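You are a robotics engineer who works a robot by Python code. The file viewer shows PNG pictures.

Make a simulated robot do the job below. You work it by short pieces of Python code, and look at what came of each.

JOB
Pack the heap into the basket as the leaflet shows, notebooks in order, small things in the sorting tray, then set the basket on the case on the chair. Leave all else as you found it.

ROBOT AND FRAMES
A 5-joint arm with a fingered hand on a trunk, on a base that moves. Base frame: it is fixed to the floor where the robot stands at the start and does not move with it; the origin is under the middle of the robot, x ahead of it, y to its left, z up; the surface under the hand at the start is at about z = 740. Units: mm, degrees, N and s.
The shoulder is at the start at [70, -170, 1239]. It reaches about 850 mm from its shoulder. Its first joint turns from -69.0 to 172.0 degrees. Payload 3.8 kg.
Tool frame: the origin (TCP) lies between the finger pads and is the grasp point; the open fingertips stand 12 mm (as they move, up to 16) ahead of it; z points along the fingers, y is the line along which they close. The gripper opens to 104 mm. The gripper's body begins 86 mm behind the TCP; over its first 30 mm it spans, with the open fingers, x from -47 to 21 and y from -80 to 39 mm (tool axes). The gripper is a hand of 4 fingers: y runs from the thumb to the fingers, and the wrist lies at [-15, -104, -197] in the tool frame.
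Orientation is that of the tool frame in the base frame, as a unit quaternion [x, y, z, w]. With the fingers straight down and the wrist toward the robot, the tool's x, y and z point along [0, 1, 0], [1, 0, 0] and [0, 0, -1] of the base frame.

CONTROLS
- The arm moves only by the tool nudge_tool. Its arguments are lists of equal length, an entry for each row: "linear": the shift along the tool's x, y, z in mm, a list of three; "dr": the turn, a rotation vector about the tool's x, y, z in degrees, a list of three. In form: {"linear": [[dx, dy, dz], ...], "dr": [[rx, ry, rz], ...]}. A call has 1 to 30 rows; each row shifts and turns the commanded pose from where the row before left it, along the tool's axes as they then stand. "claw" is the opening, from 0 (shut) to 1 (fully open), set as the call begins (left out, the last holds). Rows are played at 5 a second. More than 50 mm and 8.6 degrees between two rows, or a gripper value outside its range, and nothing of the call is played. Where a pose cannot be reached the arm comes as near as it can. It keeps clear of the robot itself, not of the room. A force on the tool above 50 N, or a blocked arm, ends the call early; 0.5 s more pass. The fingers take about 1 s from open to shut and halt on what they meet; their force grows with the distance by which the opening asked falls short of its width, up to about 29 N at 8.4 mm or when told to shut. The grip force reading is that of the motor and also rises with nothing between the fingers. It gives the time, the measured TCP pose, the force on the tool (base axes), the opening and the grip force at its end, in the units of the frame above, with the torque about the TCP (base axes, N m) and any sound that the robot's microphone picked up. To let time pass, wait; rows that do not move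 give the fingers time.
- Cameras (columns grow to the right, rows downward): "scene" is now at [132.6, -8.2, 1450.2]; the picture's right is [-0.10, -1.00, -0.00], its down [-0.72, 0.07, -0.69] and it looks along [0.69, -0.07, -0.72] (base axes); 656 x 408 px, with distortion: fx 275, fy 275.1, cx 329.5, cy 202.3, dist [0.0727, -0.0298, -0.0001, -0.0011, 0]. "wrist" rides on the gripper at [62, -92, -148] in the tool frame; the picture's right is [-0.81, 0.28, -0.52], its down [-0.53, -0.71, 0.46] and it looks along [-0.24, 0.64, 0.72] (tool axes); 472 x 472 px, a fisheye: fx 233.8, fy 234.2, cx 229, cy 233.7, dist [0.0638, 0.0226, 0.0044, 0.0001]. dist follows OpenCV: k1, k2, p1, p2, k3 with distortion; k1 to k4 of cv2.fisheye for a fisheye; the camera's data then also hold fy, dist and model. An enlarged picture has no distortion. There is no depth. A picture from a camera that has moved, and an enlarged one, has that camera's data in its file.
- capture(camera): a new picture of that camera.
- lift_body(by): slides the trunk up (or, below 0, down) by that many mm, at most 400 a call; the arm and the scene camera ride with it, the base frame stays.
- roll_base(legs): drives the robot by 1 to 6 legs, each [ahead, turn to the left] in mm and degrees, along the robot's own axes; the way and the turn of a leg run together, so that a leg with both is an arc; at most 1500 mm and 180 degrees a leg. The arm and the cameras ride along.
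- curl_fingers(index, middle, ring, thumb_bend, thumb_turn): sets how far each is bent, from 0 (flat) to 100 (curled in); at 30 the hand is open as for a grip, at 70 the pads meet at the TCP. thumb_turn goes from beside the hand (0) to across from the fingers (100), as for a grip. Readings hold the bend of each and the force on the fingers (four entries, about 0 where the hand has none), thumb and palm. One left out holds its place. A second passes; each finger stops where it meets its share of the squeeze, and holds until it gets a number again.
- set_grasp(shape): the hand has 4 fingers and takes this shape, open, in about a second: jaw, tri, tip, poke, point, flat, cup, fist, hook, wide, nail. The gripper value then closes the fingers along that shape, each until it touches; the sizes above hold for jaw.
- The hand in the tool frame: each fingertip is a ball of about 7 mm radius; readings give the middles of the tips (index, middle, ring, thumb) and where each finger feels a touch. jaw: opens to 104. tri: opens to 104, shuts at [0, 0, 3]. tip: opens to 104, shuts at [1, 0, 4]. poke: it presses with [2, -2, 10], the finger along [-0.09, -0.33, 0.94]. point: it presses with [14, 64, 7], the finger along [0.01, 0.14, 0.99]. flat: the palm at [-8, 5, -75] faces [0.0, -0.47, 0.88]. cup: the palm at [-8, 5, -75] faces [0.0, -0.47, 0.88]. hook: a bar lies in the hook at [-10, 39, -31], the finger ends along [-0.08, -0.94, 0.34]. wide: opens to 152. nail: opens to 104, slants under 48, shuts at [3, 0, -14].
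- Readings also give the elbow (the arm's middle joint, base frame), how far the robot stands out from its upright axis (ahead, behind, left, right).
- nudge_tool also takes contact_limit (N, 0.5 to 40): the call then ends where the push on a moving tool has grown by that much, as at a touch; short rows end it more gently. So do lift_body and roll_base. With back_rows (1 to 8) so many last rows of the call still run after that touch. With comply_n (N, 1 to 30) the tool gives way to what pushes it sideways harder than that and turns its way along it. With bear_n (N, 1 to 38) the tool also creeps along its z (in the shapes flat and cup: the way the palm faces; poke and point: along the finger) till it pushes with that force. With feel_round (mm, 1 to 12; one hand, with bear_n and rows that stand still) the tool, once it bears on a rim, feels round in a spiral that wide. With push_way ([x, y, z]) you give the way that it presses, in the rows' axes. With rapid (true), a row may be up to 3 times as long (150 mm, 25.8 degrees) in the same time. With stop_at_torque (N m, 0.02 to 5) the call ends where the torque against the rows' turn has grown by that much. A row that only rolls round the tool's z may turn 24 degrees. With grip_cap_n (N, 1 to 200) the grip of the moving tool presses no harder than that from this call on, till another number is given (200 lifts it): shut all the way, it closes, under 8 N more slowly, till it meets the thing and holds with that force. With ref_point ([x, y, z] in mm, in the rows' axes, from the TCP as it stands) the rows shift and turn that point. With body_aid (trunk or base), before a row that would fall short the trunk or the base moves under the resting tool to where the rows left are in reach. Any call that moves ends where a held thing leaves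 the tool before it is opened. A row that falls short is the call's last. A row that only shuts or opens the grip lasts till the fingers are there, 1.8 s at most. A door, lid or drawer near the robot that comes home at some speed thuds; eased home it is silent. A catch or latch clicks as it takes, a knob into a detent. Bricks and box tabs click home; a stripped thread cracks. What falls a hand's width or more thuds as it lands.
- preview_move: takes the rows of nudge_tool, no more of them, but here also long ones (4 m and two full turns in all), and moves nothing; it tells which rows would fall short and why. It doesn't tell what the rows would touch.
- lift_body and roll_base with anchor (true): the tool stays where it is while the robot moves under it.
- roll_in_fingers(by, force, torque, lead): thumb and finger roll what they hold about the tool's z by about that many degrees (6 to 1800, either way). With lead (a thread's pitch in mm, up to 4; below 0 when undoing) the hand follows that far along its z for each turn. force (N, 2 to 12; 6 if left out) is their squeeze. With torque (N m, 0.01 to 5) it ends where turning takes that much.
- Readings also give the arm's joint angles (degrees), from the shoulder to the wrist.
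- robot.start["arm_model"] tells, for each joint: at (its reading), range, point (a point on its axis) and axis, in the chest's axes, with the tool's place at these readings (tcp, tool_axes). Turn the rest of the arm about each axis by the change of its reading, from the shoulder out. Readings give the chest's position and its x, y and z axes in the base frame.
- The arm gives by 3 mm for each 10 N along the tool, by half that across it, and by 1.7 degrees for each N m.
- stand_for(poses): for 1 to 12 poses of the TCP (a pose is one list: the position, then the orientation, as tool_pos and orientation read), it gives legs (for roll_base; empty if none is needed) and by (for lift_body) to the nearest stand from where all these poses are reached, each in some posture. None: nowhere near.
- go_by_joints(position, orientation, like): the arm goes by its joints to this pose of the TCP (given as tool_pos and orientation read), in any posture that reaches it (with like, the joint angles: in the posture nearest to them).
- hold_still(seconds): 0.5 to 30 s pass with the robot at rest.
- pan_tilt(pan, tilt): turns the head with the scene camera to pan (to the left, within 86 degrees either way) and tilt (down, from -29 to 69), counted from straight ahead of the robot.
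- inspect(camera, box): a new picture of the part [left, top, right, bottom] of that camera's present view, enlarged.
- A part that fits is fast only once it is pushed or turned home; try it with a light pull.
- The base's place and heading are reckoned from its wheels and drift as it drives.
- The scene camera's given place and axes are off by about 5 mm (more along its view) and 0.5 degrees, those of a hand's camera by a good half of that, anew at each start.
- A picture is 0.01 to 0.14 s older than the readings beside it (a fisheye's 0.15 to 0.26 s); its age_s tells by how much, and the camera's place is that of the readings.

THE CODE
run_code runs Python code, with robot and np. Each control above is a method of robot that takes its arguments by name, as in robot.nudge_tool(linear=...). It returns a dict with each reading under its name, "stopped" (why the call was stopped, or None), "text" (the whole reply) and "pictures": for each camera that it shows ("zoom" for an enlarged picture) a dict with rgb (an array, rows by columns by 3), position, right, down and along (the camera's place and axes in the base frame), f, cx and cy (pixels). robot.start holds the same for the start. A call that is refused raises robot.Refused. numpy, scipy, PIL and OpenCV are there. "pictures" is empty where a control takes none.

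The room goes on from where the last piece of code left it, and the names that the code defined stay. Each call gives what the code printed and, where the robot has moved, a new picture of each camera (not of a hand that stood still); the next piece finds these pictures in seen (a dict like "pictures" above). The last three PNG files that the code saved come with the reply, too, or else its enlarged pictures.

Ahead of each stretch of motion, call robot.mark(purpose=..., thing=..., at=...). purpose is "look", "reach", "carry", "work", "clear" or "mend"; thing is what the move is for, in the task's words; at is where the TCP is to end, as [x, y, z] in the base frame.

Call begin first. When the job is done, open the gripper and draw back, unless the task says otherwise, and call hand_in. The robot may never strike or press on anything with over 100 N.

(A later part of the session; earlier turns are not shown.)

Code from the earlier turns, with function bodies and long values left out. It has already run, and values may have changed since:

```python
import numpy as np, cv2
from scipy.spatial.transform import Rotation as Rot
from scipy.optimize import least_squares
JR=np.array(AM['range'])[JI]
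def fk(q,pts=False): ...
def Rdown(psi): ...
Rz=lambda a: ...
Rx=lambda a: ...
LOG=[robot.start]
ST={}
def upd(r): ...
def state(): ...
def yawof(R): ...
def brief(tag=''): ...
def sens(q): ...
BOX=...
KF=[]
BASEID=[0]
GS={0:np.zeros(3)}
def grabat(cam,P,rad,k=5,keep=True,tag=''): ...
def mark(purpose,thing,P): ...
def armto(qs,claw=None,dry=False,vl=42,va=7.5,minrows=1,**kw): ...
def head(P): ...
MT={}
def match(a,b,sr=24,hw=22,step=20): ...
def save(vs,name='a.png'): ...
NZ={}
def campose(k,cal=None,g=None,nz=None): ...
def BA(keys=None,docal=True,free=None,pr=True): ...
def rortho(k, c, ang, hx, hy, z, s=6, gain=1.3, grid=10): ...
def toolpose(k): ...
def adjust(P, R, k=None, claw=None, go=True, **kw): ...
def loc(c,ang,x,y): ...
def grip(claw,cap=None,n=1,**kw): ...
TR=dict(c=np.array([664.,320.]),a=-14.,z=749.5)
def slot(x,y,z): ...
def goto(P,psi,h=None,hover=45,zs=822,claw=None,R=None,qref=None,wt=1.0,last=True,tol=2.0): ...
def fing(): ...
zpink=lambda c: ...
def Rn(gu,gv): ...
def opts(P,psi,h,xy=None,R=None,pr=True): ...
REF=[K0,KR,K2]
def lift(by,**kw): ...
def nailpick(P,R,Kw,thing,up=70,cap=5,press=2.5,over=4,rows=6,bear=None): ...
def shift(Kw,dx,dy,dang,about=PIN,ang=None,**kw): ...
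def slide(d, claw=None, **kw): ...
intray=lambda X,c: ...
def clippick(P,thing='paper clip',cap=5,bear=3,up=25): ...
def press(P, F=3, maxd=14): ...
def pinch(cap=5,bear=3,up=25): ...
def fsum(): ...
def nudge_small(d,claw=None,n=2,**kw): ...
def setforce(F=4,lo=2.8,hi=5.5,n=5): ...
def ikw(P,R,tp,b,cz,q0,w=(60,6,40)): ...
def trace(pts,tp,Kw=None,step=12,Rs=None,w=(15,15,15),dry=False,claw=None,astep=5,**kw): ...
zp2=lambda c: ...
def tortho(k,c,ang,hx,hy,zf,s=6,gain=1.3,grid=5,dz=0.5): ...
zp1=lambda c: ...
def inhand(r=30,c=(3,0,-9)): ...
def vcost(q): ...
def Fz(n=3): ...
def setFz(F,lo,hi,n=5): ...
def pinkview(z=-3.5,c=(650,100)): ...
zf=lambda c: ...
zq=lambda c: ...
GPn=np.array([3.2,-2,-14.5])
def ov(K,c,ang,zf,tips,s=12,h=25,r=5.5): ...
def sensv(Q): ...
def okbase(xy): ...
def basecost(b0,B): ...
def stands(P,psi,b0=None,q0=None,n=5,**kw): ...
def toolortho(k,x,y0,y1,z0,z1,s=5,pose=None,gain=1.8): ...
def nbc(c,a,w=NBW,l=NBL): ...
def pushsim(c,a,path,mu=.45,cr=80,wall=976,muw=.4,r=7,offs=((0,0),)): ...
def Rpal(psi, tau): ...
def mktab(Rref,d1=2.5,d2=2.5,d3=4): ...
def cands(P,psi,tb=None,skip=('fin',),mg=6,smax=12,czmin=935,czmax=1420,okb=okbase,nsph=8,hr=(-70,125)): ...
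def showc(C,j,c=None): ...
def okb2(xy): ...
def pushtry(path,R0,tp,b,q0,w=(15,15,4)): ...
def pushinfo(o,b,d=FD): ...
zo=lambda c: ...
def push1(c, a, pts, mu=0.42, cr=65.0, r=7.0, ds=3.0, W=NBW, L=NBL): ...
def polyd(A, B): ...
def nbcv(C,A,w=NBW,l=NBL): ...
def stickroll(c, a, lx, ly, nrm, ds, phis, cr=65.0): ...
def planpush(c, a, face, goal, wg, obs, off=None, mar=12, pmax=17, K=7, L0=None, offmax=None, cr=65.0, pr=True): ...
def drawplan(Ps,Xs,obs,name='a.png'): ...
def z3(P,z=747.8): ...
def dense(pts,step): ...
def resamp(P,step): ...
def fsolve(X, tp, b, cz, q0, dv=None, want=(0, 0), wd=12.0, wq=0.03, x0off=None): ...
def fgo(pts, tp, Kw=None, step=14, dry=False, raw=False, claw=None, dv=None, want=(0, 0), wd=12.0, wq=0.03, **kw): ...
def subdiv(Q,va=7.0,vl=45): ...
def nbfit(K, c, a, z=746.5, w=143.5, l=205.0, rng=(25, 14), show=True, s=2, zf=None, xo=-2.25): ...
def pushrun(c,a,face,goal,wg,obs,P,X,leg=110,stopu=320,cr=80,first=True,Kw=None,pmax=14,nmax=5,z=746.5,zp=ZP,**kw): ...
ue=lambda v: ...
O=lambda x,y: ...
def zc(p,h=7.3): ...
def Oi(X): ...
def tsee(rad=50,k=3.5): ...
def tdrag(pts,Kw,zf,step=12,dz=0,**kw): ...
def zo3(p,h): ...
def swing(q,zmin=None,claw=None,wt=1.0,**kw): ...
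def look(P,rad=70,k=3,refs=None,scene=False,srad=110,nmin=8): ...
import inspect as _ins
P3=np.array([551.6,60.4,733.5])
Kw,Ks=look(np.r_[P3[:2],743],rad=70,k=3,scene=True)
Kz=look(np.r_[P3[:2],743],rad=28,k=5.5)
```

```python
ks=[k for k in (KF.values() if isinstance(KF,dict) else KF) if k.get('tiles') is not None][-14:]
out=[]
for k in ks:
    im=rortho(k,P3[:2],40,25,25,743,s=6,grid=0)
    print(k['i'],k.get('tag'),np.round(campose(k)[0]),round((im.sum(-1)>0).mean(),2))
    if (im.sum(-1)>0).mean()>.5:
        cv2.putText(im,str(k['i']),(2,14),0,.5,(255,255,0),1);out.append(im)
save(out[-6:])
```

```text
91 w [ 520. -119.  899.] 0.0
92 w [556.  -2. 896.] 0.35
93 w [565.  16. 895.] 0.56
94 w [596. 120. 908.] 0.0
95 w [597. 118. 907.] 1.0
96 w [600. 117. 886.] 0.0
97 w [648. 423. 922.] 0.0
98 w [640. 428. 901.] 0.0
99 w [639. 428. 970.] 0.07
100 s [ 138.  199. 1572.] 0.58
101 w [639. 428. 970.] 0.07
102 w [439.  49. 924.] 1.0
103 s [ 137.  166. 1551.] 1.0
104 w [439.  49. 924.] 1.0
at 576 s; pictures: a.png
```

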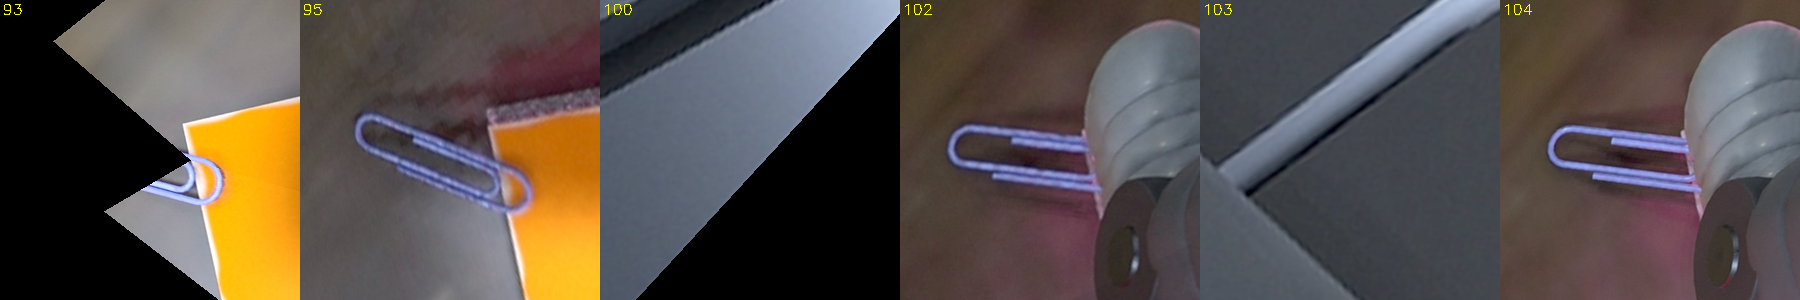

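```python
print(ST['r']['fingertips'])
g3=loc(P3[:2],40,-0.8,6.0);psi=23.5
R=Rdown(psi);P=np.r_[g3,733.5]-np.r_[(R@GPn)[:2],0];print(g3,P)
q=adjust(P,R,Kz,go=False);print(q,sens(q))
```

```text
[[3.8, 16.4, -14.0], [-7.6, -4.1, -47.6], [-24.5, -7.0, -56.4], [2.4, -15.4, -14.6]]
[547.1  64.5] [550.2  62.3 733.5]
adjust [  0.1   1.1 -41.2] rot [ -0.2  -0.2 -16.8] dq [ 34.8 -25.2 -55.7  18.7 -18.4] dz -168.0 e 0.00
[-11.9  25.2  35.    6.6  43.6] (np.float64(47.46068285947493), np.float64(62.42221425655466))
at 576 s; pictures: none, as the robot has not moved
```

```python
s=state()
def near(Ptip,R,tp,K=None,w=(60,60,60),wq=.05,b=None):
    # posture nearest to the present one that puts tool point tp over Ptip (x,y), rotation soft; z is left to the trunk
    s=state();p0,R0=(s['p'],s['R']) if K is None else toolpose(K);pm,Rm=fk(s['q']);C=Rz(s['b'][2])
    dp=p0-(C@pm+[s['b'][0],s['b'][1],s['cz']]);dp[2]*=.5;dR=R0@(C@Rm).T;bb=s['b'] if b is None else b;C2=Rz(bb[2]);w=np.array(w,float)
    def pose(q):
        p,Rq=fk(q);return C2@p+[bb[0],bb[1],s['cz']]+dp,dR@C2@Rq
    def f(q):
        p,Rq=pose(q);return np.r_[3*(p+Rq@tp-Ptip)[:2],Rot.from_matrix(R.T@Rq).as_rotvec()*w,(q-s['q'])*wq]
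    q=least_squares(f,np.clip(s['q'],JR[:,0]+1.1,JR[:,1]-1.1),bounds=(JR[:,0]+1,JR[:,1]-1)).x;p,Rq=pose(q)
    print('near q',np.round(q,1),'dq',np.round(q-s['q'],1),'tip',np.round(p+Rq@tp,1),'rot err',np.round(np.degrees(Rot.from_matrix(R.T@Rq).as_rotvec()),1),'yaw %.1f'%yawof(Rq));return q,(p+Rq@tp)[2]
for w in [(60,60,60),(120,60,30),(200,40,60)]:
    near(np.r_[g3,748],R,GPn,Kz,w=w,wq=.15)
for h in (45,48,50,52,58,62): opts(P,psi,h)
```

```text
near q [-38.7  41.2  85.6 -21.4  64.8] dq [ 8.  -9.2 -5.1 -9.3  2.8] tip [547.1  64.5 751.4] rot err [ 2.   0.9 -0.7] yaw 24.3
near q [-37.8  40.2  82.6 -16.6  61.2] dq [  8.9 -10.2  -8.1  -4.5  -0.8] tip [547.2  64.5 744.2] rot err [ 0.8  1.2 -4. ] yaw 27.5
near q [-36.   38.3  78.8 -13.8  62.5] dq [ 10.7 -12.1 -11.9  -1.7   0.5] tip [547.2  64.5 732.5] rot err [ 0.4  3.4 -1.4] yaw 24.9
  h45 [-50  70 117 -41  86] cz1209 mg16 s10/18 cl134
  h48 [-46  56 109 -36  75] cz1258 mg20 s13/41 cl134
  h50 [-40  46  98 -30  65] cz1310 mg26 s18/77 cl134
  h52 [-28  32  73 -15  51] cz1405 mg38 s64/204 cl134
at 576 s; pictures: none, as the robot has not moved
```

```python
q,z=near(np.r_[g3,748],R,GPn,Kz,w=(70,60,60),wq=.17)
s=state();armto(s['q']+(q-s['q'])*.8);brief()
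Kz=look(np.r_[g3,743],rad=40,k=4)
pt,Rt=toolpose(Kz);print('tip',pt+Rt@GPn)
zf3=lambda X: 740+np.clip((17.5-((X[0]-P3[0])*-np.sin(np.radians(40))+(X[1]-P3[1])*np.cos(np.radians(40))))/23.2*6.7,0,7)-.5
t=ST['r']['fingertips']
save([ov(Kz,g3,23.5,zf3,[t[0],t[3]]),inhand(35)['rgb'].repeat(4,0).repeat(4,1)[::3,::3]])
```

```text
near q [-38.7  41.2  85.4 -20.9  64.8] dq [ 8.  -9.2 -5.3 -8.8  2.8] tip [547.2  64.5 751.2] rot err [ 1.9  1.1 -0.9] yaw 24.4
rows 4 z 745..776 tilt max 1 clear (7, 'desk', 12)
 stop: None p [551.4  60.5 743. ] yaw 27.4 z [-1.5 -0.1] b [ 46.6 143.9  55.2] cz 1361.2 q [-40.2  42.8  86.5 -19.4  63.9] F [0.2, 0.0, -0.6] w 17.8 gf 0.2 
look [0, 0, 0] G [2.38, -1.06, -0.41] nz [0. 0. 0.] tool [551.7  61.3 743.1] 27.4
tip [548.9  63.3 757.7]
tip local [19.4  0.1] bottom rel 5.347247942735294
tip local [-12.2  -3.5] bottom rel 8.284748459598859
at 578 s; pictures: scene, wrist, a.png
```

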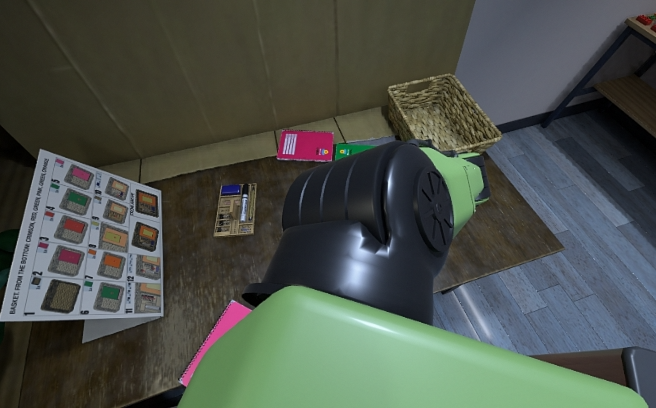

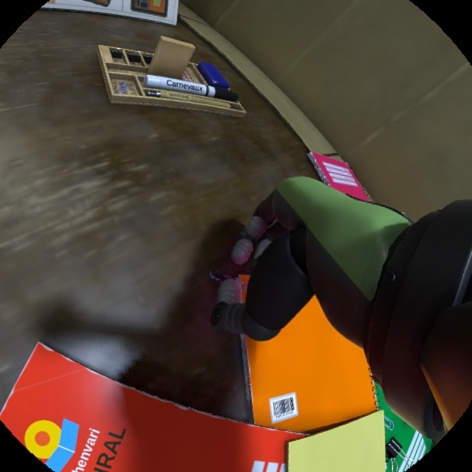

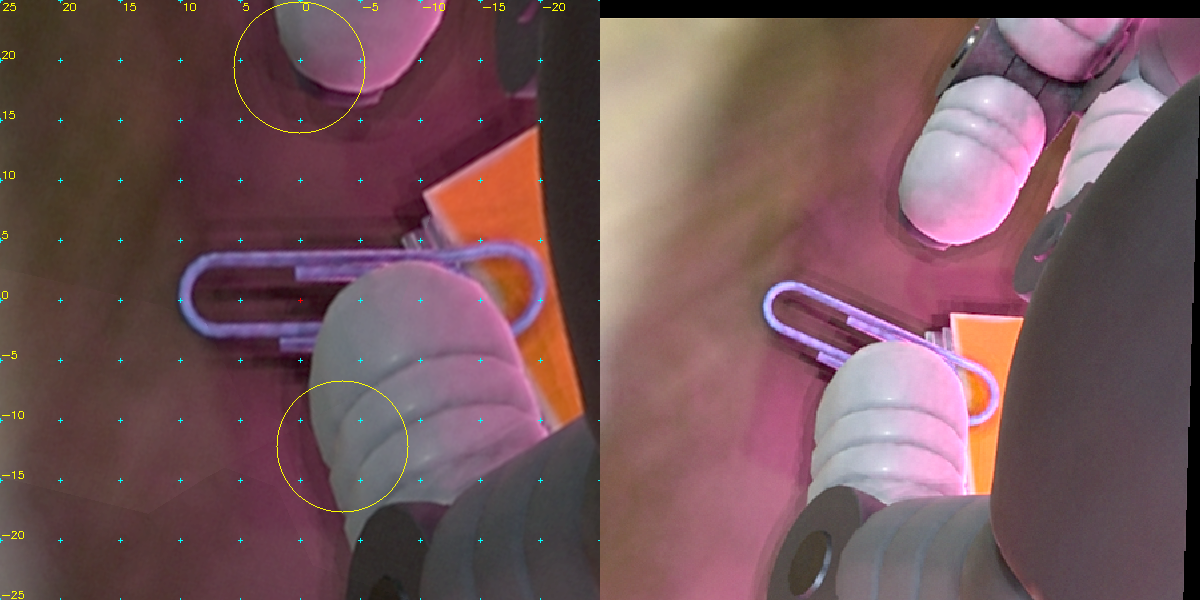

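```python
g3b=loc(g3,23.5,0.4,-0.7)
q,z=near(np.r_[g3b,748],R,GPn,Kz,w=(70,60,60),wq=.17)
armto(q,minrows=2);brief()
s=state();ztip=(s['p']+s['R']@GPn)[2];print(ztip)
lift(747.4-ztip,contact_limit=1.5);brief();fing()
v0=inhand(30)
grip(0,cap=2,n=7);brief();fing()
v1=inhand(30)
lift(25,contact_limit=8);brief();fing()
save([v0,v1,inhand(30)])
```

```text
near q [-37.2  39.6  83.1 -19.9  63. ] dq [ 3.  -3.2 -3.4 -0.5 -0.9] tip [547.8  64.  741.7] rot err [ 1.8  0.9 -0.7] yaw 24.2
rows 2 z 728..745 tilt max 2 clear (-10, 'desk', 12)
 stop: None p [553.3  62.3 732.1] yaw 24.3 z [-1.8  0.5] b [ 43.  143.3  55.2] cz 1360.0 q [-37.7  40.4  83.6 -19.7  64. ] F [-1.3, -2.4, 14.0] w 19.1 gf 1.8 
746.7086670228156
 stop: the force on the tool changed by as much as was asked; the commanded pose is now the measured one p [554.5  63.1 731.6] yaw 24.3 z [-1.8  0.7] b [ 45.  144.7  55.2] cz 1359.4 q [-37.7  40.7  83.7 -19.6  64.3] F [0.0, -1.2, 3.7] w 16.5 gf 1.4 
  ff [4.0, 0.0, 0.0, 0.0, 0.2, 0.0] touch [[6.9, 17.1, -8.4], None, None, None] tips [3.8, 14.7, -16.3] [2.3, -14.7, -15.6]
 stop: None p [554.   65.2 733.4] yaw 24.3 z [-1.8  0.7] b [ 44.8 145.1  55.2] cz 1359.5 q [-37.7  40.7  83.9 -19.7  64.4] F [2.2, 1.5, 5.5] w 6.1 gf 2.1 
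  ff [5.8, 0.0, 0.0, 0.0, 1.1, 0.1] touch [[5.7, 10.7, -8.4], None, None, [-0.2, -3.9, -12.0]] tips [3.7, 8.5, -14.4] [3.3, -11.4, -14.9]
 stop: None p [554.5  62.2 755.5] yaw 24.3 z [-1.8  0.4] b [ 45.7 144.3  55.2] cz 1383.2 q [-38.   40.8  84.1 -19.9  64.4] F [0.4, -0.4, -0.4] w 3.8 gf 2.5 
  ff [0.6, 0.0, 0.1, 0.0, 0.6, 0.0] touch [[3.0, 1.9, -12.5], None, None, [3.3, -5.1, -8.8]] tips [4.2, 8.3, -14.3] [3.3, -10.0, -14.9]
at 583 s; pictures: scene, wrist, a.png
```

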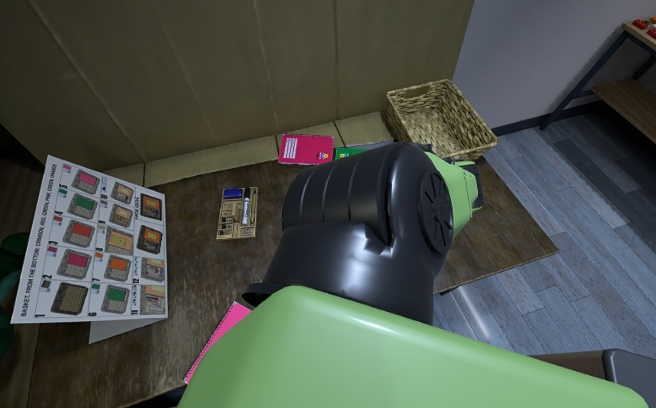

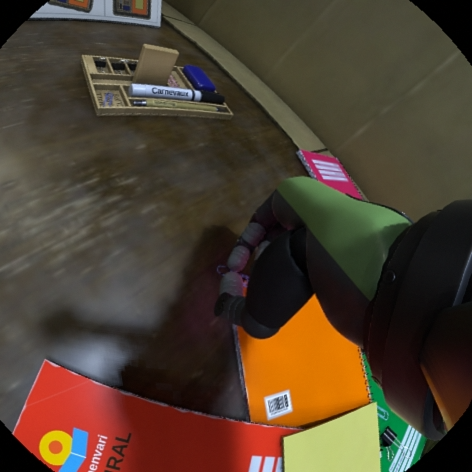

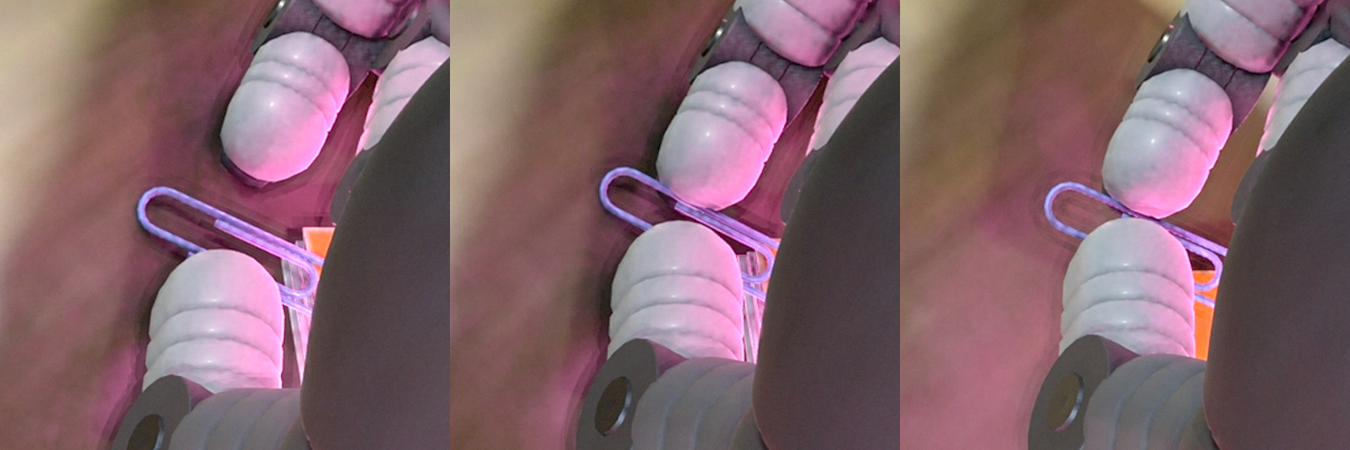

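```python
CLs=np.array([-1.5,-1.5,-10.5])
tg=slot(-76,-43.5,753);R=Rdown(-14);P=tg-R@CLs
mark('carry','small paper clip',P)
goto(P,-14,h=72,hover=35,zs=815,qref=[-20,39,104,-86,99])
head(tg)
Kw,Ks=look(np.r_[tg[:2],745],rad=70,k=3,scene=True);fing()
save([rortho(Kw,tg[:2],TR['a'],45,45,749.5,s=7,grid=10),cv2.resize(inhand(30)['rgb'],(630,630))])
```

```text
rows 9 z 815..922 tilt max 3 clear (56, 'fin', 12)
goto stop: None p [555.5 214.2 779.2] yaw 41.0 z [-1.9 -0.2] b [ 45.4 144.   72.2] cz 1407.5 q [-37.6  40.4  83.7 -20.   64.1] F [-0.1, 0.2, 0.8] w 0.0 gf 2.6 
look [33, 165, 25, 199, 27, 166] G [2.49, -1.01, -0.58] nz [-0.1 -0.  -0.1] tool [556.1 213.5 776.2] 41.0
  ff [0.0, 0.0, 0.0, 0.1, 0.0, 0.0] touch None tips [3.3, 5.0, -12.6] [2.8, -6.8, -15.3]
at 589 s; pictures: scene, wrist, a.png
```

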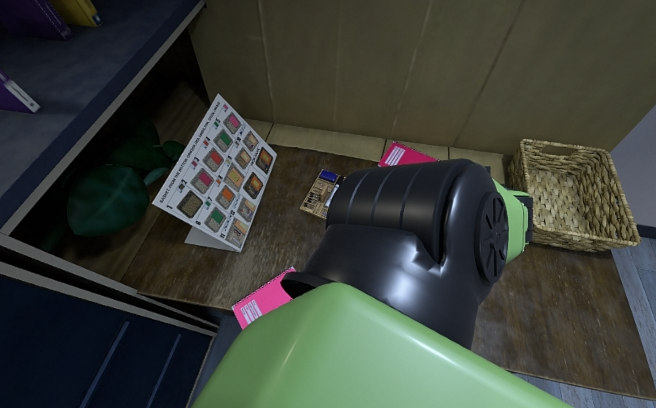

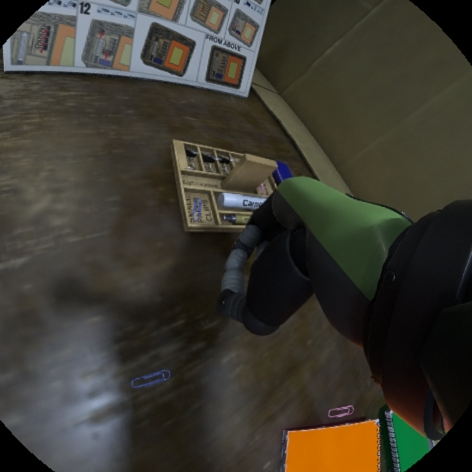

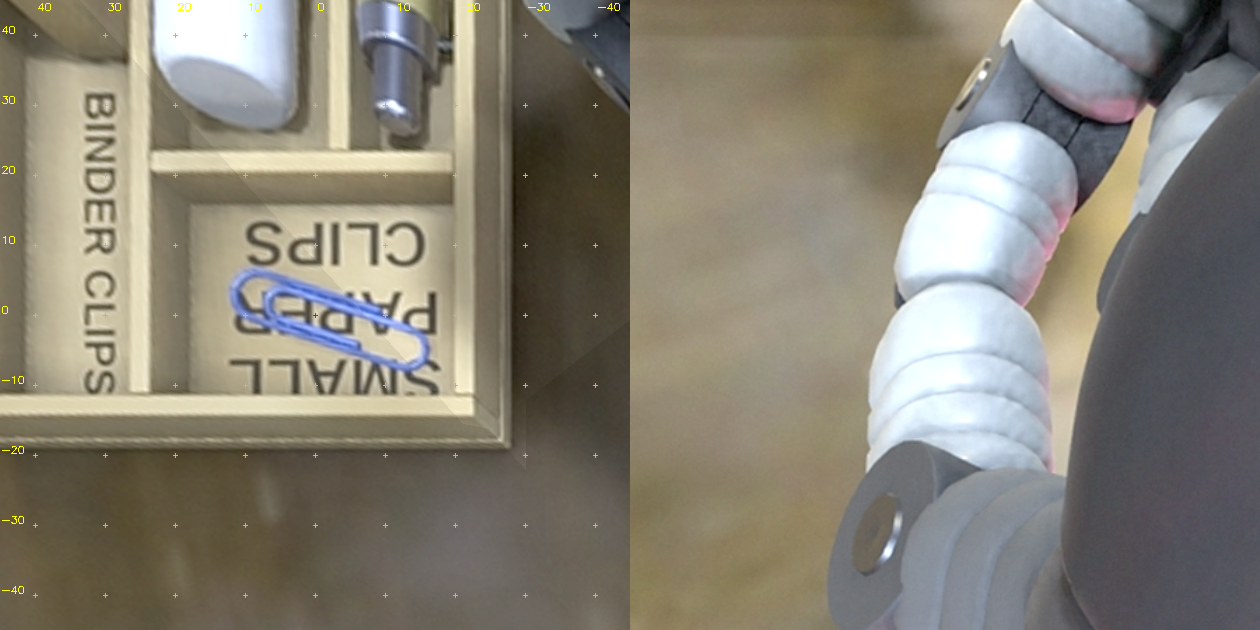

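```python
print([l.get('stopped') for l in LOG[-6:]])
Kd=look([520,180,740],rad=150,k=2.5)
K5=look([638,13,740],rad=40,k=5)
save([rortho(Kd,(520,180),0,100,100,740,s=4,grid=20),rortho(K5,(638,13),0,40,40,740,s=10,grid=10)])
```

```text
[None, None, None, 'stopped in row 2: the held thing left the tool; the commanded pose is now the measured one', None, None]
look [160, 41, 143] G [1.99, -0.9, -0.61] nz [-0.4 -0.2  1.2] tool [555.4 212.8 777.4] 40.8
look [0, 0, 0] G [1.99, -0.9, -0.61] nz [0. 0. 0.] tool [555.8 213.1 776.3] 40.8
at 589 s; pictures: a.png
```

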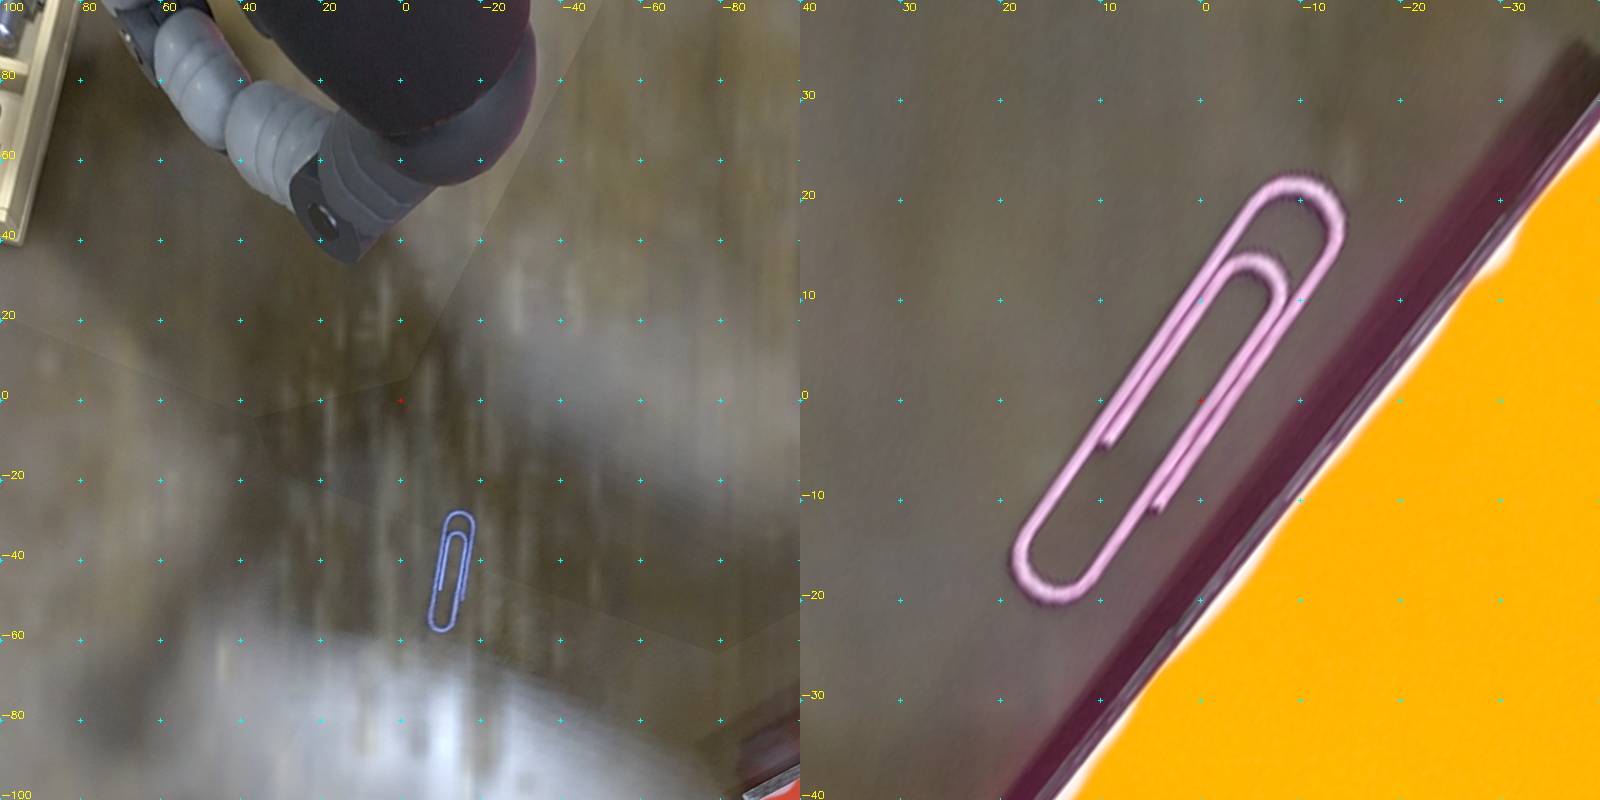

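```python
for i,l in enumerate(LOG):
    t=l.get('fingertips')
    if t is None or l['time']<250: continue
    if t[1][2]<-40 and (max(l['finger forces'])>.3):
        Rm=Rot.from_quat(l['orientation']).as_matrix()
        tc=l.get('touch') or [None]*4
        print(i,'t%.0f z%.1f'%(l['time'],l['tool_pos'][2]),'tilt',np.round(Rm[2,:2]*57.3,1),'w',l['gripper_width'],'Fz',l['force'][2],'ff',l['finger forces'][0],l['finger forces'][4],'I',t[0][1:],'T',t[3][1:],tc[0],tc[3])
```

```text
Traceback (most recent call last):
  File "code209", line 4, in <module>
    if t is None or l['time']<250: continue
                    ~^^^^^^^^
KeyError: 'time'
at 589 s; pictures: none, as the robot has not moved
```

```python
print(LOG[-1].keys())
for i,l in enumerate(LOG):
    t=l.get('fingertips')
    if t is None or i<180: continue
    if t[1][2]<-40 and (max(l['finger forces'])>.3):
        Rm=Rot.from_quat(l['orientation']).as_matrix()
        tc=l.get('touch') or [None]*4
        print(i,'z%.1f'%(l['tool_pos'][2]),'tl',np.round(Rm[2,:2]*57.3,1),'w',l['gripper_width'],'Fz',l['force'][2],'ff',l['finger forces'][0],l['finger forces'][4],'I',t[0][1:],'T',t[3][1:],tc[0] and tc[0][1:],tc[3] and tc[3][1:])
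```

```text
dict_keys(['stopped', 'clock', 'tool_pos', 'orientation', 'force', 'moment', 'gripper_width', 'gripper_force', 'shape', 'bend', 'finger forces', 'fingertips', 'joint angles', 'elbow', 'trunk travel left (down, up)', 'robot x, y, heading', 'stands out', 'chest position', 'chest axes', 'head pan, tilt'])
181 z761.6 tl [-0.1 -6.5] w 0.1 Fz 8.8 ff 8.3 7.5 I [2.8, 4.2] T [-7.1, 3.0] [3.0, 8.4] [-6.5, 7.9]
185 z762.1 tl [-1.3 -5.7] w 0.1 Fz 10.3 ff 8.0 8.5 I [2.8, 4.2] T [-7.7, 2.8] [1.8, 8.1] [-7.6, 8.4]
202 z770.7 tl [-0.  6.] w 96.6 Fz 0.6 ff 0.0 0.5 I [56.8, 3.0] T [-59.3, 1.1] None [-60.9, 9.1]
213 z760.4 tl [ 0.1 -0.4] w 0.7 Fz -0.1 ff 2.4 4.7 I [6.1, -12.6] T [-11.2, -15.1] [0.8, -8.2] [-6.7, -8.3]
214 z785.0 tl [ 0.1 -0.4] w 0.7 Fz -0.5 ff 2.4 4.9 I [6.1, -12.6] T [-12.6, -15.4] [1.4, -8.1] [-7.2, -7.8]
215 z823.0 tl [0.2 0.4] w 0.8 Fz -0.2 ff 2.4 5.2 I [6.1, -12.6] T [-12.6, -15.4] [1.0, -7.8] [-7.0, -8.6]
216 z767.0 tl [0.1 0.3] w 0.8 Fz -0.1 ff 2.4 5.2 I [6.1, -12.6] T [-12.6, -15.4] [1.8, -8.7] [-7.0, -8.8]
217 z748.4 tl [0.3 0.6] w 1.3 Fz 1.2 ff 2.4 7.2 I [6.1, -12.6] T [-11.4, -14.4] [1.7, -8.6] [-8.5, -9.5]
218 z748.1 tl [0.3 0.6] w 14.2 Fz 0.5 ff 0.0 1.5 I [12.2, -12.8] T [-17.6, -15.3] None [-28.3, -9.7]
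223 z769.0 tl [-12.5   8.7] w 100.5 Fz 1.0 ff 0.1 1.1 I [58.4, 2.6] T [-59.3, 2.2] None [-59.5, 8.1]
225 z769.2 tl [-12.6   9. ] w 97.1 Fz 4.8 ff 0.0 4.0 I [58.4, 2.6] T [-62.0, 0.5] None [-67.7, 7.6]
226 z768.3 tl [-12.8   8.7] w 97.8 Fz 7.5 ff 0.1 7.5 I [58.4, 2.6] T [-60.8, 1.7] None [-68.0, 6.0]
244 z749.4 tl [-4.6  1.3] w 95.9 Fz 1.4 ff 1.1 0.1 I [62.9, 0.2] T [30.2, -27.1] [62.9, 5.1] None
245 z752.4 tl [-3.5  0.3] w 95.9 Fz 1.9 ff 10.0 0.0 I [60.0, 1.3] T [30.2, -27.1] [64.0, 0.0] None
246 z751.3 tl [-1.2 -0.8] w 0.0 Fz 1.8 ff 9.3 0.0 I [62.4, 0.1] T [30.2, -27.1] [68.7, -2.2] None
247 z751.2 tl [-1.3 -1.1] w 0.0 Fz -0.3 ff 7.1 0.1 I [63.5, -1.3] T [30.2, -27.1] [70.5, -4.8] None
251 z766.0 tl [-1.2 -2.4] w 0.0 Fz 1.2 ff 1.4 0.0 I [62.3, 0.6] T [30.2, -27.1] [62.5, 5.7] None
252 z760.8 tl [ 0.4 -2.9] w 0.0 Fz 3.5 ff 3.6 0.1 I [64.4, 0.3] T [30.2, -27.1] [67.4, 4.1] None
253 z753.0 tl [ 0.9 -1.6] w 0.0 Fz 17.5 ff 17.9 0.1 I [65.9, -2.7] T [30.2, -27.1] [70.9, 3.0] None
258 z758.1 tl [-0.5 -7.7] w 96.0 Fz 0.4 ff 0.5 0.1 I [62.4, 0.0] T [30.2, -27.1] [57.8, 1.3] None
259 z757.2 tl [-0.5 -9.9] w 0.1 Fz -0.4 ff 0.7 0.1 I [62.4, 0.6] T [30.2, -27.1] [58.7, 2.2] None
260 z765.6 tl [ -0.4 -15.1] w 0.1 Fz -0.7 ff 0.4 0.0 I [62.4, 0.6] T [30.2, -27.1] [59.0, 0.5] None
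261 z765.7 tl [ -3.1 -16.9] w 95.8 Fz 0.3 ff 1.0 0.0 I [63.1, 0.1] T [30.2, -27.1] [63.0, 3.2] None
262 z769.8 tl [ -7.3 -18.5] w 95.8 Fz -0.2 ff 0.4 0.0 I [61.9, 0.2] T [30.2, -27.1] [60.1, 1.9] None
282 z746.6 tl [0. 5.] w 4.4 Fz 0.1 ff 2.3 2.3 I [8.0, -13.1] T [-13.5, -14.4] [3.2, -9.2] [-8.4, -7.8]
283 z770.3 tl [0.2 5.2] w 4.4 Fz 0.2 ff 2.3 2.0 I [8.0, -13.1] T [-13.5, -14.4] [2.2, -9.2] [-7.7, -8.1]
284 z800.4 tl [0.2 4.9] w 4.4 Fz 1.1 ff 2.3 2.0 I [8.0, -13.1] T [-13.5, -14.4] [2.7, -9.0] [-7.6, -7.4]
285 z800.2 tl [0.3 5. ] w 4.4 Fz 0.2 ff 2.3 2.0 I [8.0, -13.1] T [-13.5, -14.4] [3.1, -9.5] [-7.7, -8.5]
286 z867.1 tl [ 0.2 -0.1] w 4.4 Fz -0.6 ff 2.4 2.0 I [8.0, -13.1] T [-13.5, -14.4] [2.4, -8.2] [-8.0, -8.4]
287 z772.8 tl [0.2 0.1] w 4.4 Fz -1.1 ff 2.4 1.9 I [8.0, -13.1] T [-13.5, -14.4] [2.6, -8.8] [-8.3, -7.8]
288 z771.7 tl [ 0.  -0.6] w 4.4 Fz -0.2 ff 2.4 2.0 I [8.0, -13.1] T [-13.5, -14.4] [3.2, -7.3] [-8.0, -8.3]
289 z748.9 tl [-0.1 -0.3] w 4.3 Fz 0.9 ff 2.6 2.2 I [8.0, -13.1] T [-13.5, -14.4] [3.7, -8.0] [-7.8, -8.7]
290 z749.2 tl [-0.1 -0.3] w 14.1 Fz 1.6 ff 1.5 0.1 I [15.5, -12.1] T [-15.8, -14.4] [34.3, -15.6] None
298 z732.1 tl [ 1.2 -1.4] w 19.1 Fz 14.0 ff 9.5 3.4 I [14.7, -16.3] T [-16.6, -16.1] [17.9, -9.2] [-13.6, -8.6]
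299 z731.6 tl [ 1.4 -1.4] w 16.5 Fz 3.7 ff 4.0 0.2 I [14.7, -16.3] T [-14.7, -15.6] [17.1, -8.4] None
300 z733.4 tl [ 1.4 -1.4] w 6.1 Fz 5.5 ff 5.8 1.1 I [8.5, -14.4] T [-11.4, -14.9] [10.7, -8.4] [-3.9, -12.0]
301 z755.5 tl [ 1.1 -1.5] w 3.8 Fz -0.4 ff 0.6 0.6 I [8.3, -14.3] T [-10.0, -14.9] [1.9, -12.5] [-5.1, -8.8]
302 z815.6 tl [ 1.1 -1.5] w 3.8 Fz 0.2 ff 0.6 0.6 I [8.3, -14.3] T [-10.0, -14.9] [2.5, -12.4] [-5.4, -7.8]
at 589 s; pictures: none, as the robot has not moved
```

```python
for i,l in enumerate(LOG):
    t=l.get('fingertips')
    if t is None or i>=186 or i<120: continue
    if t[1][2]<-40 and (max(l['finger forces'])>.3):
        Rm=Rot.from_quat(l['orientation']).as_matrix()
        tc=l.get('touch') or [None]*4
        print(i,l['shape'],'z%.1f'%(l['tool_pos'][2]),'tl',np.round(Rm[2,:2]*57.3,1),'w',l['gripper_width'],'Fz',l['force'][2],'ff',l['finger forces'][0],l['finger forces'][4],'I',t[0][1:],'T',t[3][1:],tc[0] and tc[0][1:],tc[3] and tc[3][1:])
```

```text
123 nail z745.9 tl [-4.1 -4. ] w 16.0 Fz 0.7 ff 0.0 0.6 I [15.2, -13.1] T [-16.1, -14.6] None [-15.8, -7.2]
124 nail z744.1 tl [-4.4 -3.7] w 16.9 Fz 2.3 ff 0.4 1.1 I [15.2, -13.1] T [-16.6, -14.5] [11.3, -5.7] [-16.6, -7.7]
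125 nail z744.1 tl [-4.5 -3.6] w 16.9 Fz 1.2 ff 0.3 1.0 I [16.2, -13.5] T [-16.6, -14.5] None [-16.9, -6.8]
126 nail z743.3 tl [-5.  -3.6] w 17.7 Fz 3.9 ff 0.9 3.7 I [16.2, -13.5] T [-16.2, -15.1] [10.9, -6.9] [-16.0, -7.9]
127 nail z743.1 tl [-4.9 -3.6] w 0.9 Fz 3.6 ff 4.0 0.0 I [3.6, -16.5] T [-8.9, -15.6] [2.3, -10.3] None
130 nail z745.2 tl [-4.7 -3.6] w 16.6 Fz 4.9 ff 2.1 2.8 I [16.1, -13.6] T [-16.0, -15.0] [11.2, -7.5] [-15.5, -8.5]
131 nail z743.7 tl [-5.3 -3.3] w 17.6 Fz 7.1 ff 2.2 3.9 I [15.2, -13.9] T [-16.4, -15.7] [11.0, -7.3] [-16.3, -8.5]
132 nail z743.6 tl [-5.1 -3.2] w 4.8 Fz 5.2 ff 5.2 5.8 I [7.1, -14.9] T [-11.3, -16.3] [2.4, -9.7] [-8.3, -8.0]
135 nail z744.8 tl [-5.9 -2.8] w 15.9 Fz 1.7 ff 0.1 1.2 I [14.8, -13.2] T [-16.1, -14.4] None [-15.6, -7.4]
136 nail z744.4 tl [-6.2 -2.6] w 16.0 Fz 2.7 ff 0.2 2.9 I [14.8, -13.2] T [-16.1, -14.4] None [-15.9, -8.2]
137 nail z744.1 tl [-6.6 -2.7] w 16.1 Fz 4.8 ff 0.7 4.1 I [14.8, -13.2] T [-15.7, -16.5] [10.9, -7.2] [-16.6, -7.8]
138 nail z743.9 tl [-6.6 -2.5] w 5.0 Fz 3.8 ff 2.6 2.4 I [7.0, -14.1] T [-11.0, -16.0] [2.4, -8.5] [-9.0, -8.3]
140 nail z745.7 tl [-9.9 -3.8] w 15.9 Fz 0.4 ff 0.1 0.8 I [14.9, -13.7] T [-15.0, -14.7] None [-15.7, -6.3]
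141 nail z745.6 tl [-9.8 -3.8] w 15.9 Fz 0.5 ff 0.0 0.6 I [14.9, -13.7] T [-15.0, -14.7] None [-16.4, -7.1]
142 nail z744.3 tl [-10.2  -3.3] w 16.1 Fz 2.3 ff 1.4 1.6 I [14.9, -13.7] T [-16.1, -14.4] [9.6, -7.1] [-18.2, -8.3]
143 nail z744.1 tl [-10.2  -3.3] w 4.9 Fz 2.1 ff 2.4 1.6 I [7.4, -14.2] T [-11.2, -16.3] [4.1, -7.4] [-6.3, -6.8]
144 nail z745.6 tl [-10.2  -3.3] w 3.1 Fz 3.2 ff 2.8 3.5 I [7.4, -14.2] T [-11.0, -15.0] [2.5, -9.1] [-6.5, -7.2]
152 nail z744.7 tl [ 3.5 -4.4] w 16.3 Fz 3.2 ff 2.7 0.0 I [14.5, -13.3] T [-15.5, -14.6] [17.5, -7.2] None
153 nail z744.5 tl [ 3.4 -4.5] w 4.5 Fz 1.5 ff 0.0 1.2 I [8.6, -14.5] T [-10.1, -14.7] None [-6.3, -6.8]
155 nail z744.1 tl [ 3.  -4.5] w 0.2 Fz 1.9 ff 3.3 0.1 I [5.1, -15.2] T [-7.4, -14.8] [2.1, -10.8] None
158 nail z744.3 tl [ 2.8 -4.9] w 12.2 Fz 4.7 ff 2.2 1.9 I [11.2, -13.7] T [-13.2, -15.1] [17.9, -8.2] [-11.2, -6.8]
159 nail z744.0 tl [ 2.8 -4.6] w 8.0 Fz 3.0 ff 2.0 1.0 I [9.8, -14.9] T [-11.8, -16.2] [4.7, -7.6] [-13.0, -7.5]
160 nail z743.7 tl [ 2.9 -4.8] w 6.9 Fz 1.0 ff 0.8 0.6 I [8.9, -16.2] T [-10.5, -15.8] [4.5, -8.8] [-12.0, -8.3]
161 nail z743.2 tl [ 2.9 -4.8] w 7.0 Fz 3.6 ff 2.9 1.5 I [8.3, -15.3] T [-10.5, -15.8] [27.2, -16.7] [-12.1, -9.2]
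162 nail z743.3 tl [ 1.6 -4.5] w 6.9 Fz 2.7 ff 2.0 0.3 I [8.3, -15.3] T [-10.5, -15.8] [8.2, -9.2] None
168 nail z745.6 tl [-6.2 -6.2] w 12.1 Fz 1.2 ff 1.4 0.0 I [12.2, -13.6] T [-13.8, -15.3] [8.1, -6.5] None
169 nail z743.8 tl [-6.1 -6.3] w 12.9 Fz 3.3 ff 2.9 0.7 I [12.2, -13.6] T [-13.8, -15.3] [15.1, -8.6] [-8.6, -7.7]
170 nail z743.8 tl [-6.6 -6.4] w 10.5 Fz 1.3 ff 1.1 0.0 I [11.2, -15.1] T [-11.6, -15.6] [15.3, -6.6] None
171 nail z743.8 tl [-6.6 -6.4] w 10.4 Fz 0.1 ff 1.0 0.0 I [11.2, -15.1] T [-11.6, -15.6] [14.4, -7.4] None
172 nail z744.1 tl [-6.6 -6.3] w 17.2 Fz 2.7 ff 2.8 0.0 I [14.8, -13.3] T [-16.3, -15.0] [17.8, -7.6] None
181 tip z761.6 tl [-0.1 -6.5] w 0.1 Fz 8.8 ff 8.3 7.5 I [2.8, 4.2] T [-7.1, 3.0] [3.0, 8.4] [-6.5, 7.9]
185 tip z762.1 tl [-1.3 -5.7] w 0.1 Fz 10.3 ff 8.0 8.5 I [2.8, 4.2] T [-7.7, 2.8] [1.8, 8.1] [-7.6, 8.4]
at 589 s; pictures: none, as the robot has not moved
```

```python
c3=np.array([477.3,167.2]);P=np.r_[c3,733]
for h in range(55,112,5): opts(P,81.5,h)
print('--')
for h in range(40,112,8): opts(P,-98.5,h)
brief()
```

```text
h55 [-59  78 117 -11  56] cz1208 mg7 s4/6 cl133
  h60 [-60  70 112  -8  52] cz1238 mg6 s3/6 cl133
  h65 [-60  62 106  -5  48] cz1268 mg6 s3/7 cl133
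  h70 [-59  54  99   0  44] cz1298 mg7 s4/10 cl133
  h75 [-57  47  91   5  42] cz1329 mg9 s4/14 cl133
  h80 [-54  41  81  11  39] cz1362 mg12 s4/19 cl133
  h85 [-50  35  69  18  37] cz1396 mg16 s6/24 cl133
--
 stop: None p [556.5 212.6 777. ] yaw 40.8 z [-2.  -0.2] b [ 45.8 144.   72. ] cz 1407.6 q [-37.4  40.2  83.4 -19.8  63.9] F [-0.1, 0.0, 0.4] w 0.0 gf 2.3
at 589 s; pictures: none, as the robot has not moved
```

```python
R=Rdown(81.5);P=np.r_[c3-(R@GPn)[:2],733]
mark('mend','small paper clip',P)
goto(P,81.5,hover=20,zs=772,claw=0.16,qref=[-58,51,96,2,43])
Kz=look(np.r_[c3,740],rad=45,k=4);fing()
t=ST['r']['fingertips'];zd=lambda X: 739.5+0*X[0]
save([ov(Kz,c3,81.5,zd,[t[0],t[3]])]);print(toolpose(Kz))
```

```text
rows 7 z 778..831 tilt max 2 clear (39, 'desk', 12)
goto stop: None p [481.3 168.3 752.8] yaw 81.4 z [-0.1 -0.1] b [ 44.6 144.2  72. ] cz 1329.3 q [-57.9  51.8  95.3   2.   44. ] F [-0.7, 0.1, 0.4] w 16.6 gf 0.1 
look [9, 0, 6] G [2.0, -0.71, -0.61] nz [0.  0.3 0.3] tool [482.  169.4 752.8] 81.3
  ff [0.0, 0.0, 0.0, 0.0, 0.0, 0.0] touch None tips [3.0, 15.7, -13.9] [2.0, -15.4, -14.7]
tip local [18.6 -1.3] bottom rel 20.18353466904182
tip local [-12.5  -2.2] bottom rel 20.980600351050384
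(array([482. , 169.4, 752.8]), array([[-1. ,  0.2,  0. ],
       [ 0.2,  1. ,  0. ],
       [-0. ,  0. , -1. ]]))
at 592 s; pictures: scene, wrist, a.png
```

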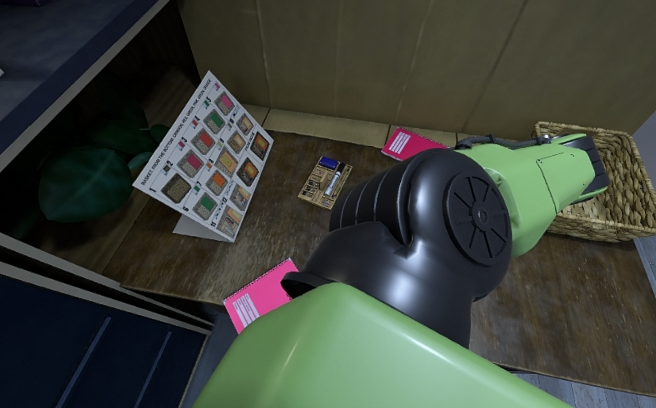

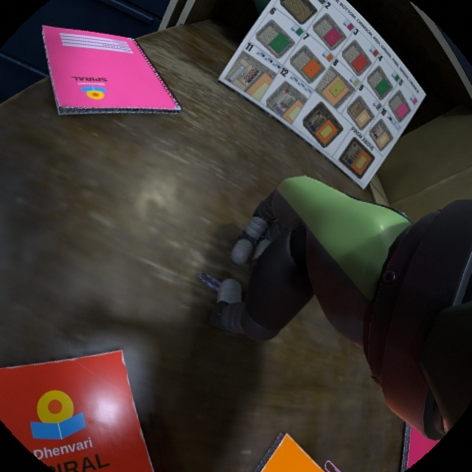

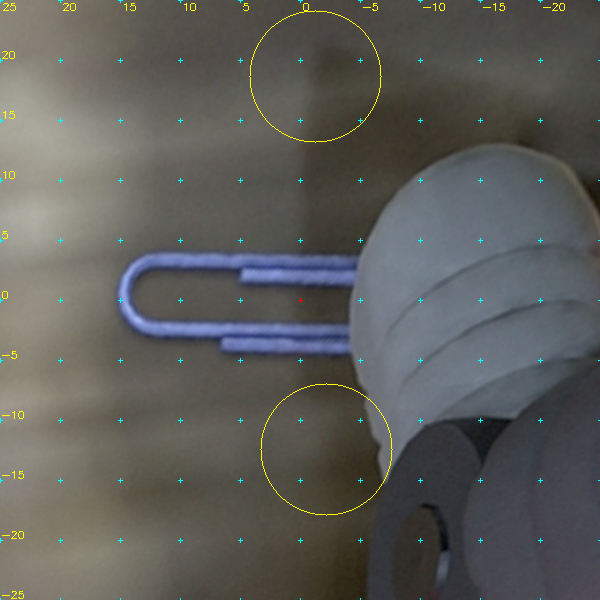

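```python
R=Rdown(81.5)@Rx(-1.5)
q,z=near(np.r_[loc(c3,81.5,-0.5,-0.5),748],R,np.array([2.7,-1,-14.5]),Kz,w=(120,120,80),wq=.1)
assert z>755
armto(q,minrows=1);brief()
s=state();lift(746.5-(s['p']+s['R']@GPn)[2]-2,contact_limit=2.5);brief();fing()
v0=inhand(25)
upd(robot.nudge_tool(linear=[[0,0,0]]*5,dr=[[0,0,0]]*5,claw=0,grip_cap_n=5,bear_n=3));brief();fing()
v1=inhand(25)
upd(robot.nudge_tool(linear=[[0,0,-8]]*2,dr=[[0,0,0]]*2));brief();fing()
save([v0,v1,inhand(25)])
```

```text
near q [-57.   50.   93.3   4.6  42.1] dq [ 0.9 -1.8 -2.   2.6 -1.9] tip [477.7 166.6 762.1] rot err [ 0.  0. -0.] yaw 81.5
rows 2 z 748..753 tilt max 1 clear (10, 'desk', 11)
 stop: None p [480.4 167.1 747. ] yaw 81.3 z [0.1 1.5] b [ 45.6 145.5  72. ] cz 1329.2 q [-56.9  49.8  93.2   4.6  42.2] F [-0.5, 0.4, 0.4] w 16.6 gf 0.0 
 stop: the force on the tool changed by as much as was asked; the commanded pose is now the measured one p [480.9 167.2 734.3] yaw 81.6 z [-0.   1.5] b [ 45.6 143.6  72. ] cz 1315.6 q [-57.1  50.1  93.4   4.4  42.5] F [-0.1, 0.3, 0.4] w 16.4 gf 0.0 
  ff [0.0, 0.1, 0.0, 0.0, 0.0, 0.0] touch None tips [3.0, 15.7, -13.9] [2.0, -15.4, -14.7]
 stop: stopped in row 3: the held thing left the tool; the commanded pose is now the measured one p [480.5 167.3 734.7] yaw 81.4 z [0.2 1.5] b [ 45.3 143.6  72. ] cz 1314.9 q [-57.   50.   93.3   4.5  42.4] F [-1.3, -1.0, 5.0] w 0.1 gf 5.7 
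  ff [0.1, 0.1, 0.1, 0.1, 0.0, 0.0] touch None tips [5.5, 4.5, -13.7] [1.5, -7.3, -15.3]
 stop: None p [481.3 167.3 734.8] yaw 81.6 z [-0.   1.4] b [ 45.5 145.5  72. ] cz 1314.6 q [-57.1  50.3  93.4   4.4  42.6] F [0.7, -0.1, -0.4] w 0.1 gf 5.1 
  ff [0.0, 0.0, 0.0, 0.1, 0.1, 0.0] touch None tips [3.7, 3.2, -13.3] [3.2, -7.6, -15.4]
at 597 s; pictures: scene, wrist, a.png
```

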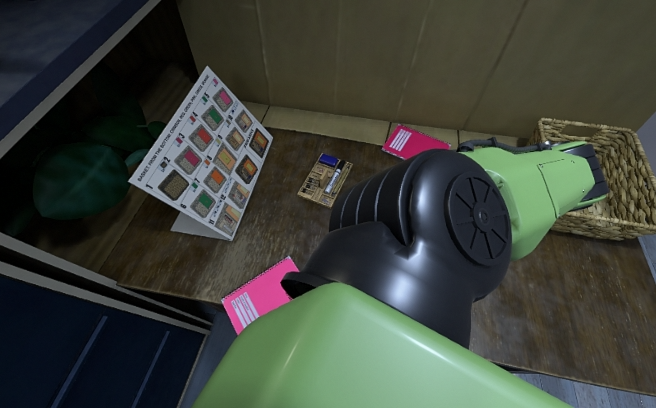

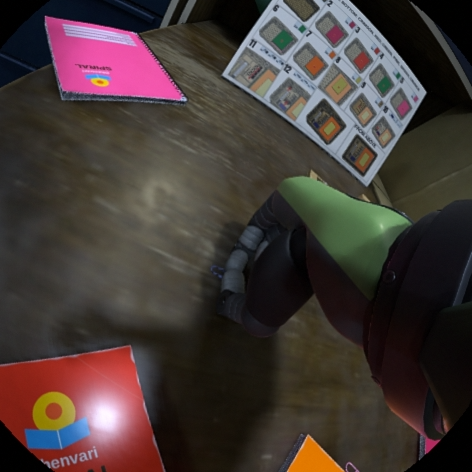

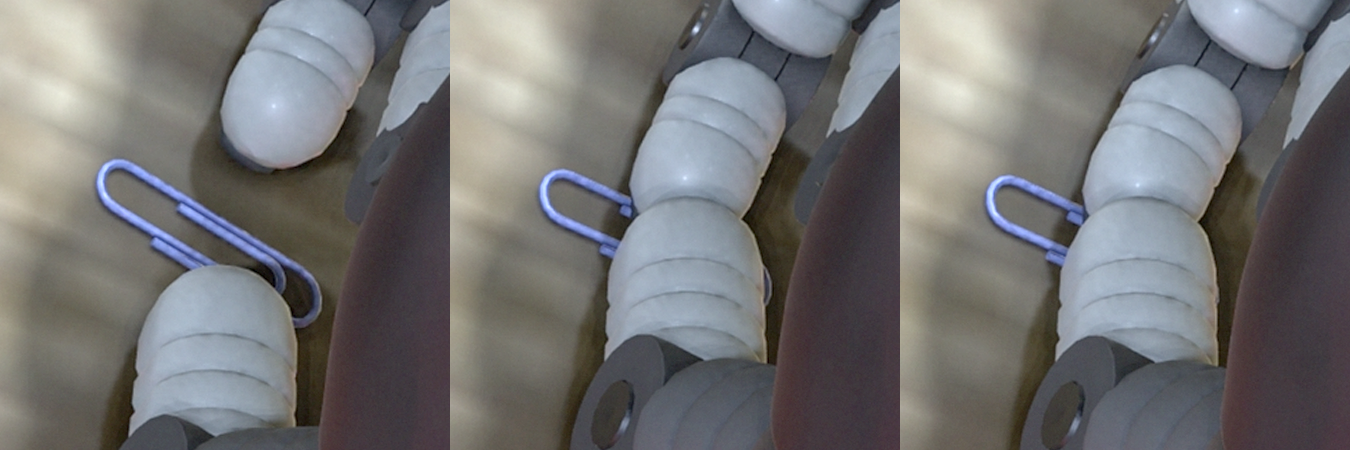

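```python
grip(0.14,cap=200,n=2);brief();fing()
lift(-2.6);brief();fing()
save([inhand(25)])
```

```text
stop: None p [482.  167.4 734.1] yaw 81.6 z [-0.   1.5] b [ 45.3 145.4  72. ] cz 1314.6 q [-57.1  50.3  93.5   4.4  42.6] F [0.1, 0.3, 0.8] w 14.2 gf 0.1 
  ff [0.0, 0.0, 0.0, 0.0, 0.0, 0.0] touch None tips [2.9, 15.2, -13.4] [2.2, -15.0, -15.2]
 stop: None p [481.1 168.  733.7] yaw 81.2 z [0.3 1.6] b [ 44.5 143.8  72. ] cz 1314.4 q [-56.8  49.8  93.1   4.5  42.2] F [1.3, 0.2, 1.5] w 14.6 gf 0.0 
  ff [1.0, 0.0, 0.0, 0.0, 1.6, 0.0] touch [[7.4, 9.9, -6.2], None, None, [2.1, -15.2, -8.4]] tips [2.9, 14.5, -13.8] [2.2, -15.0, -15.2]
at 599 s; pictures: scene, wrist, a.png
```

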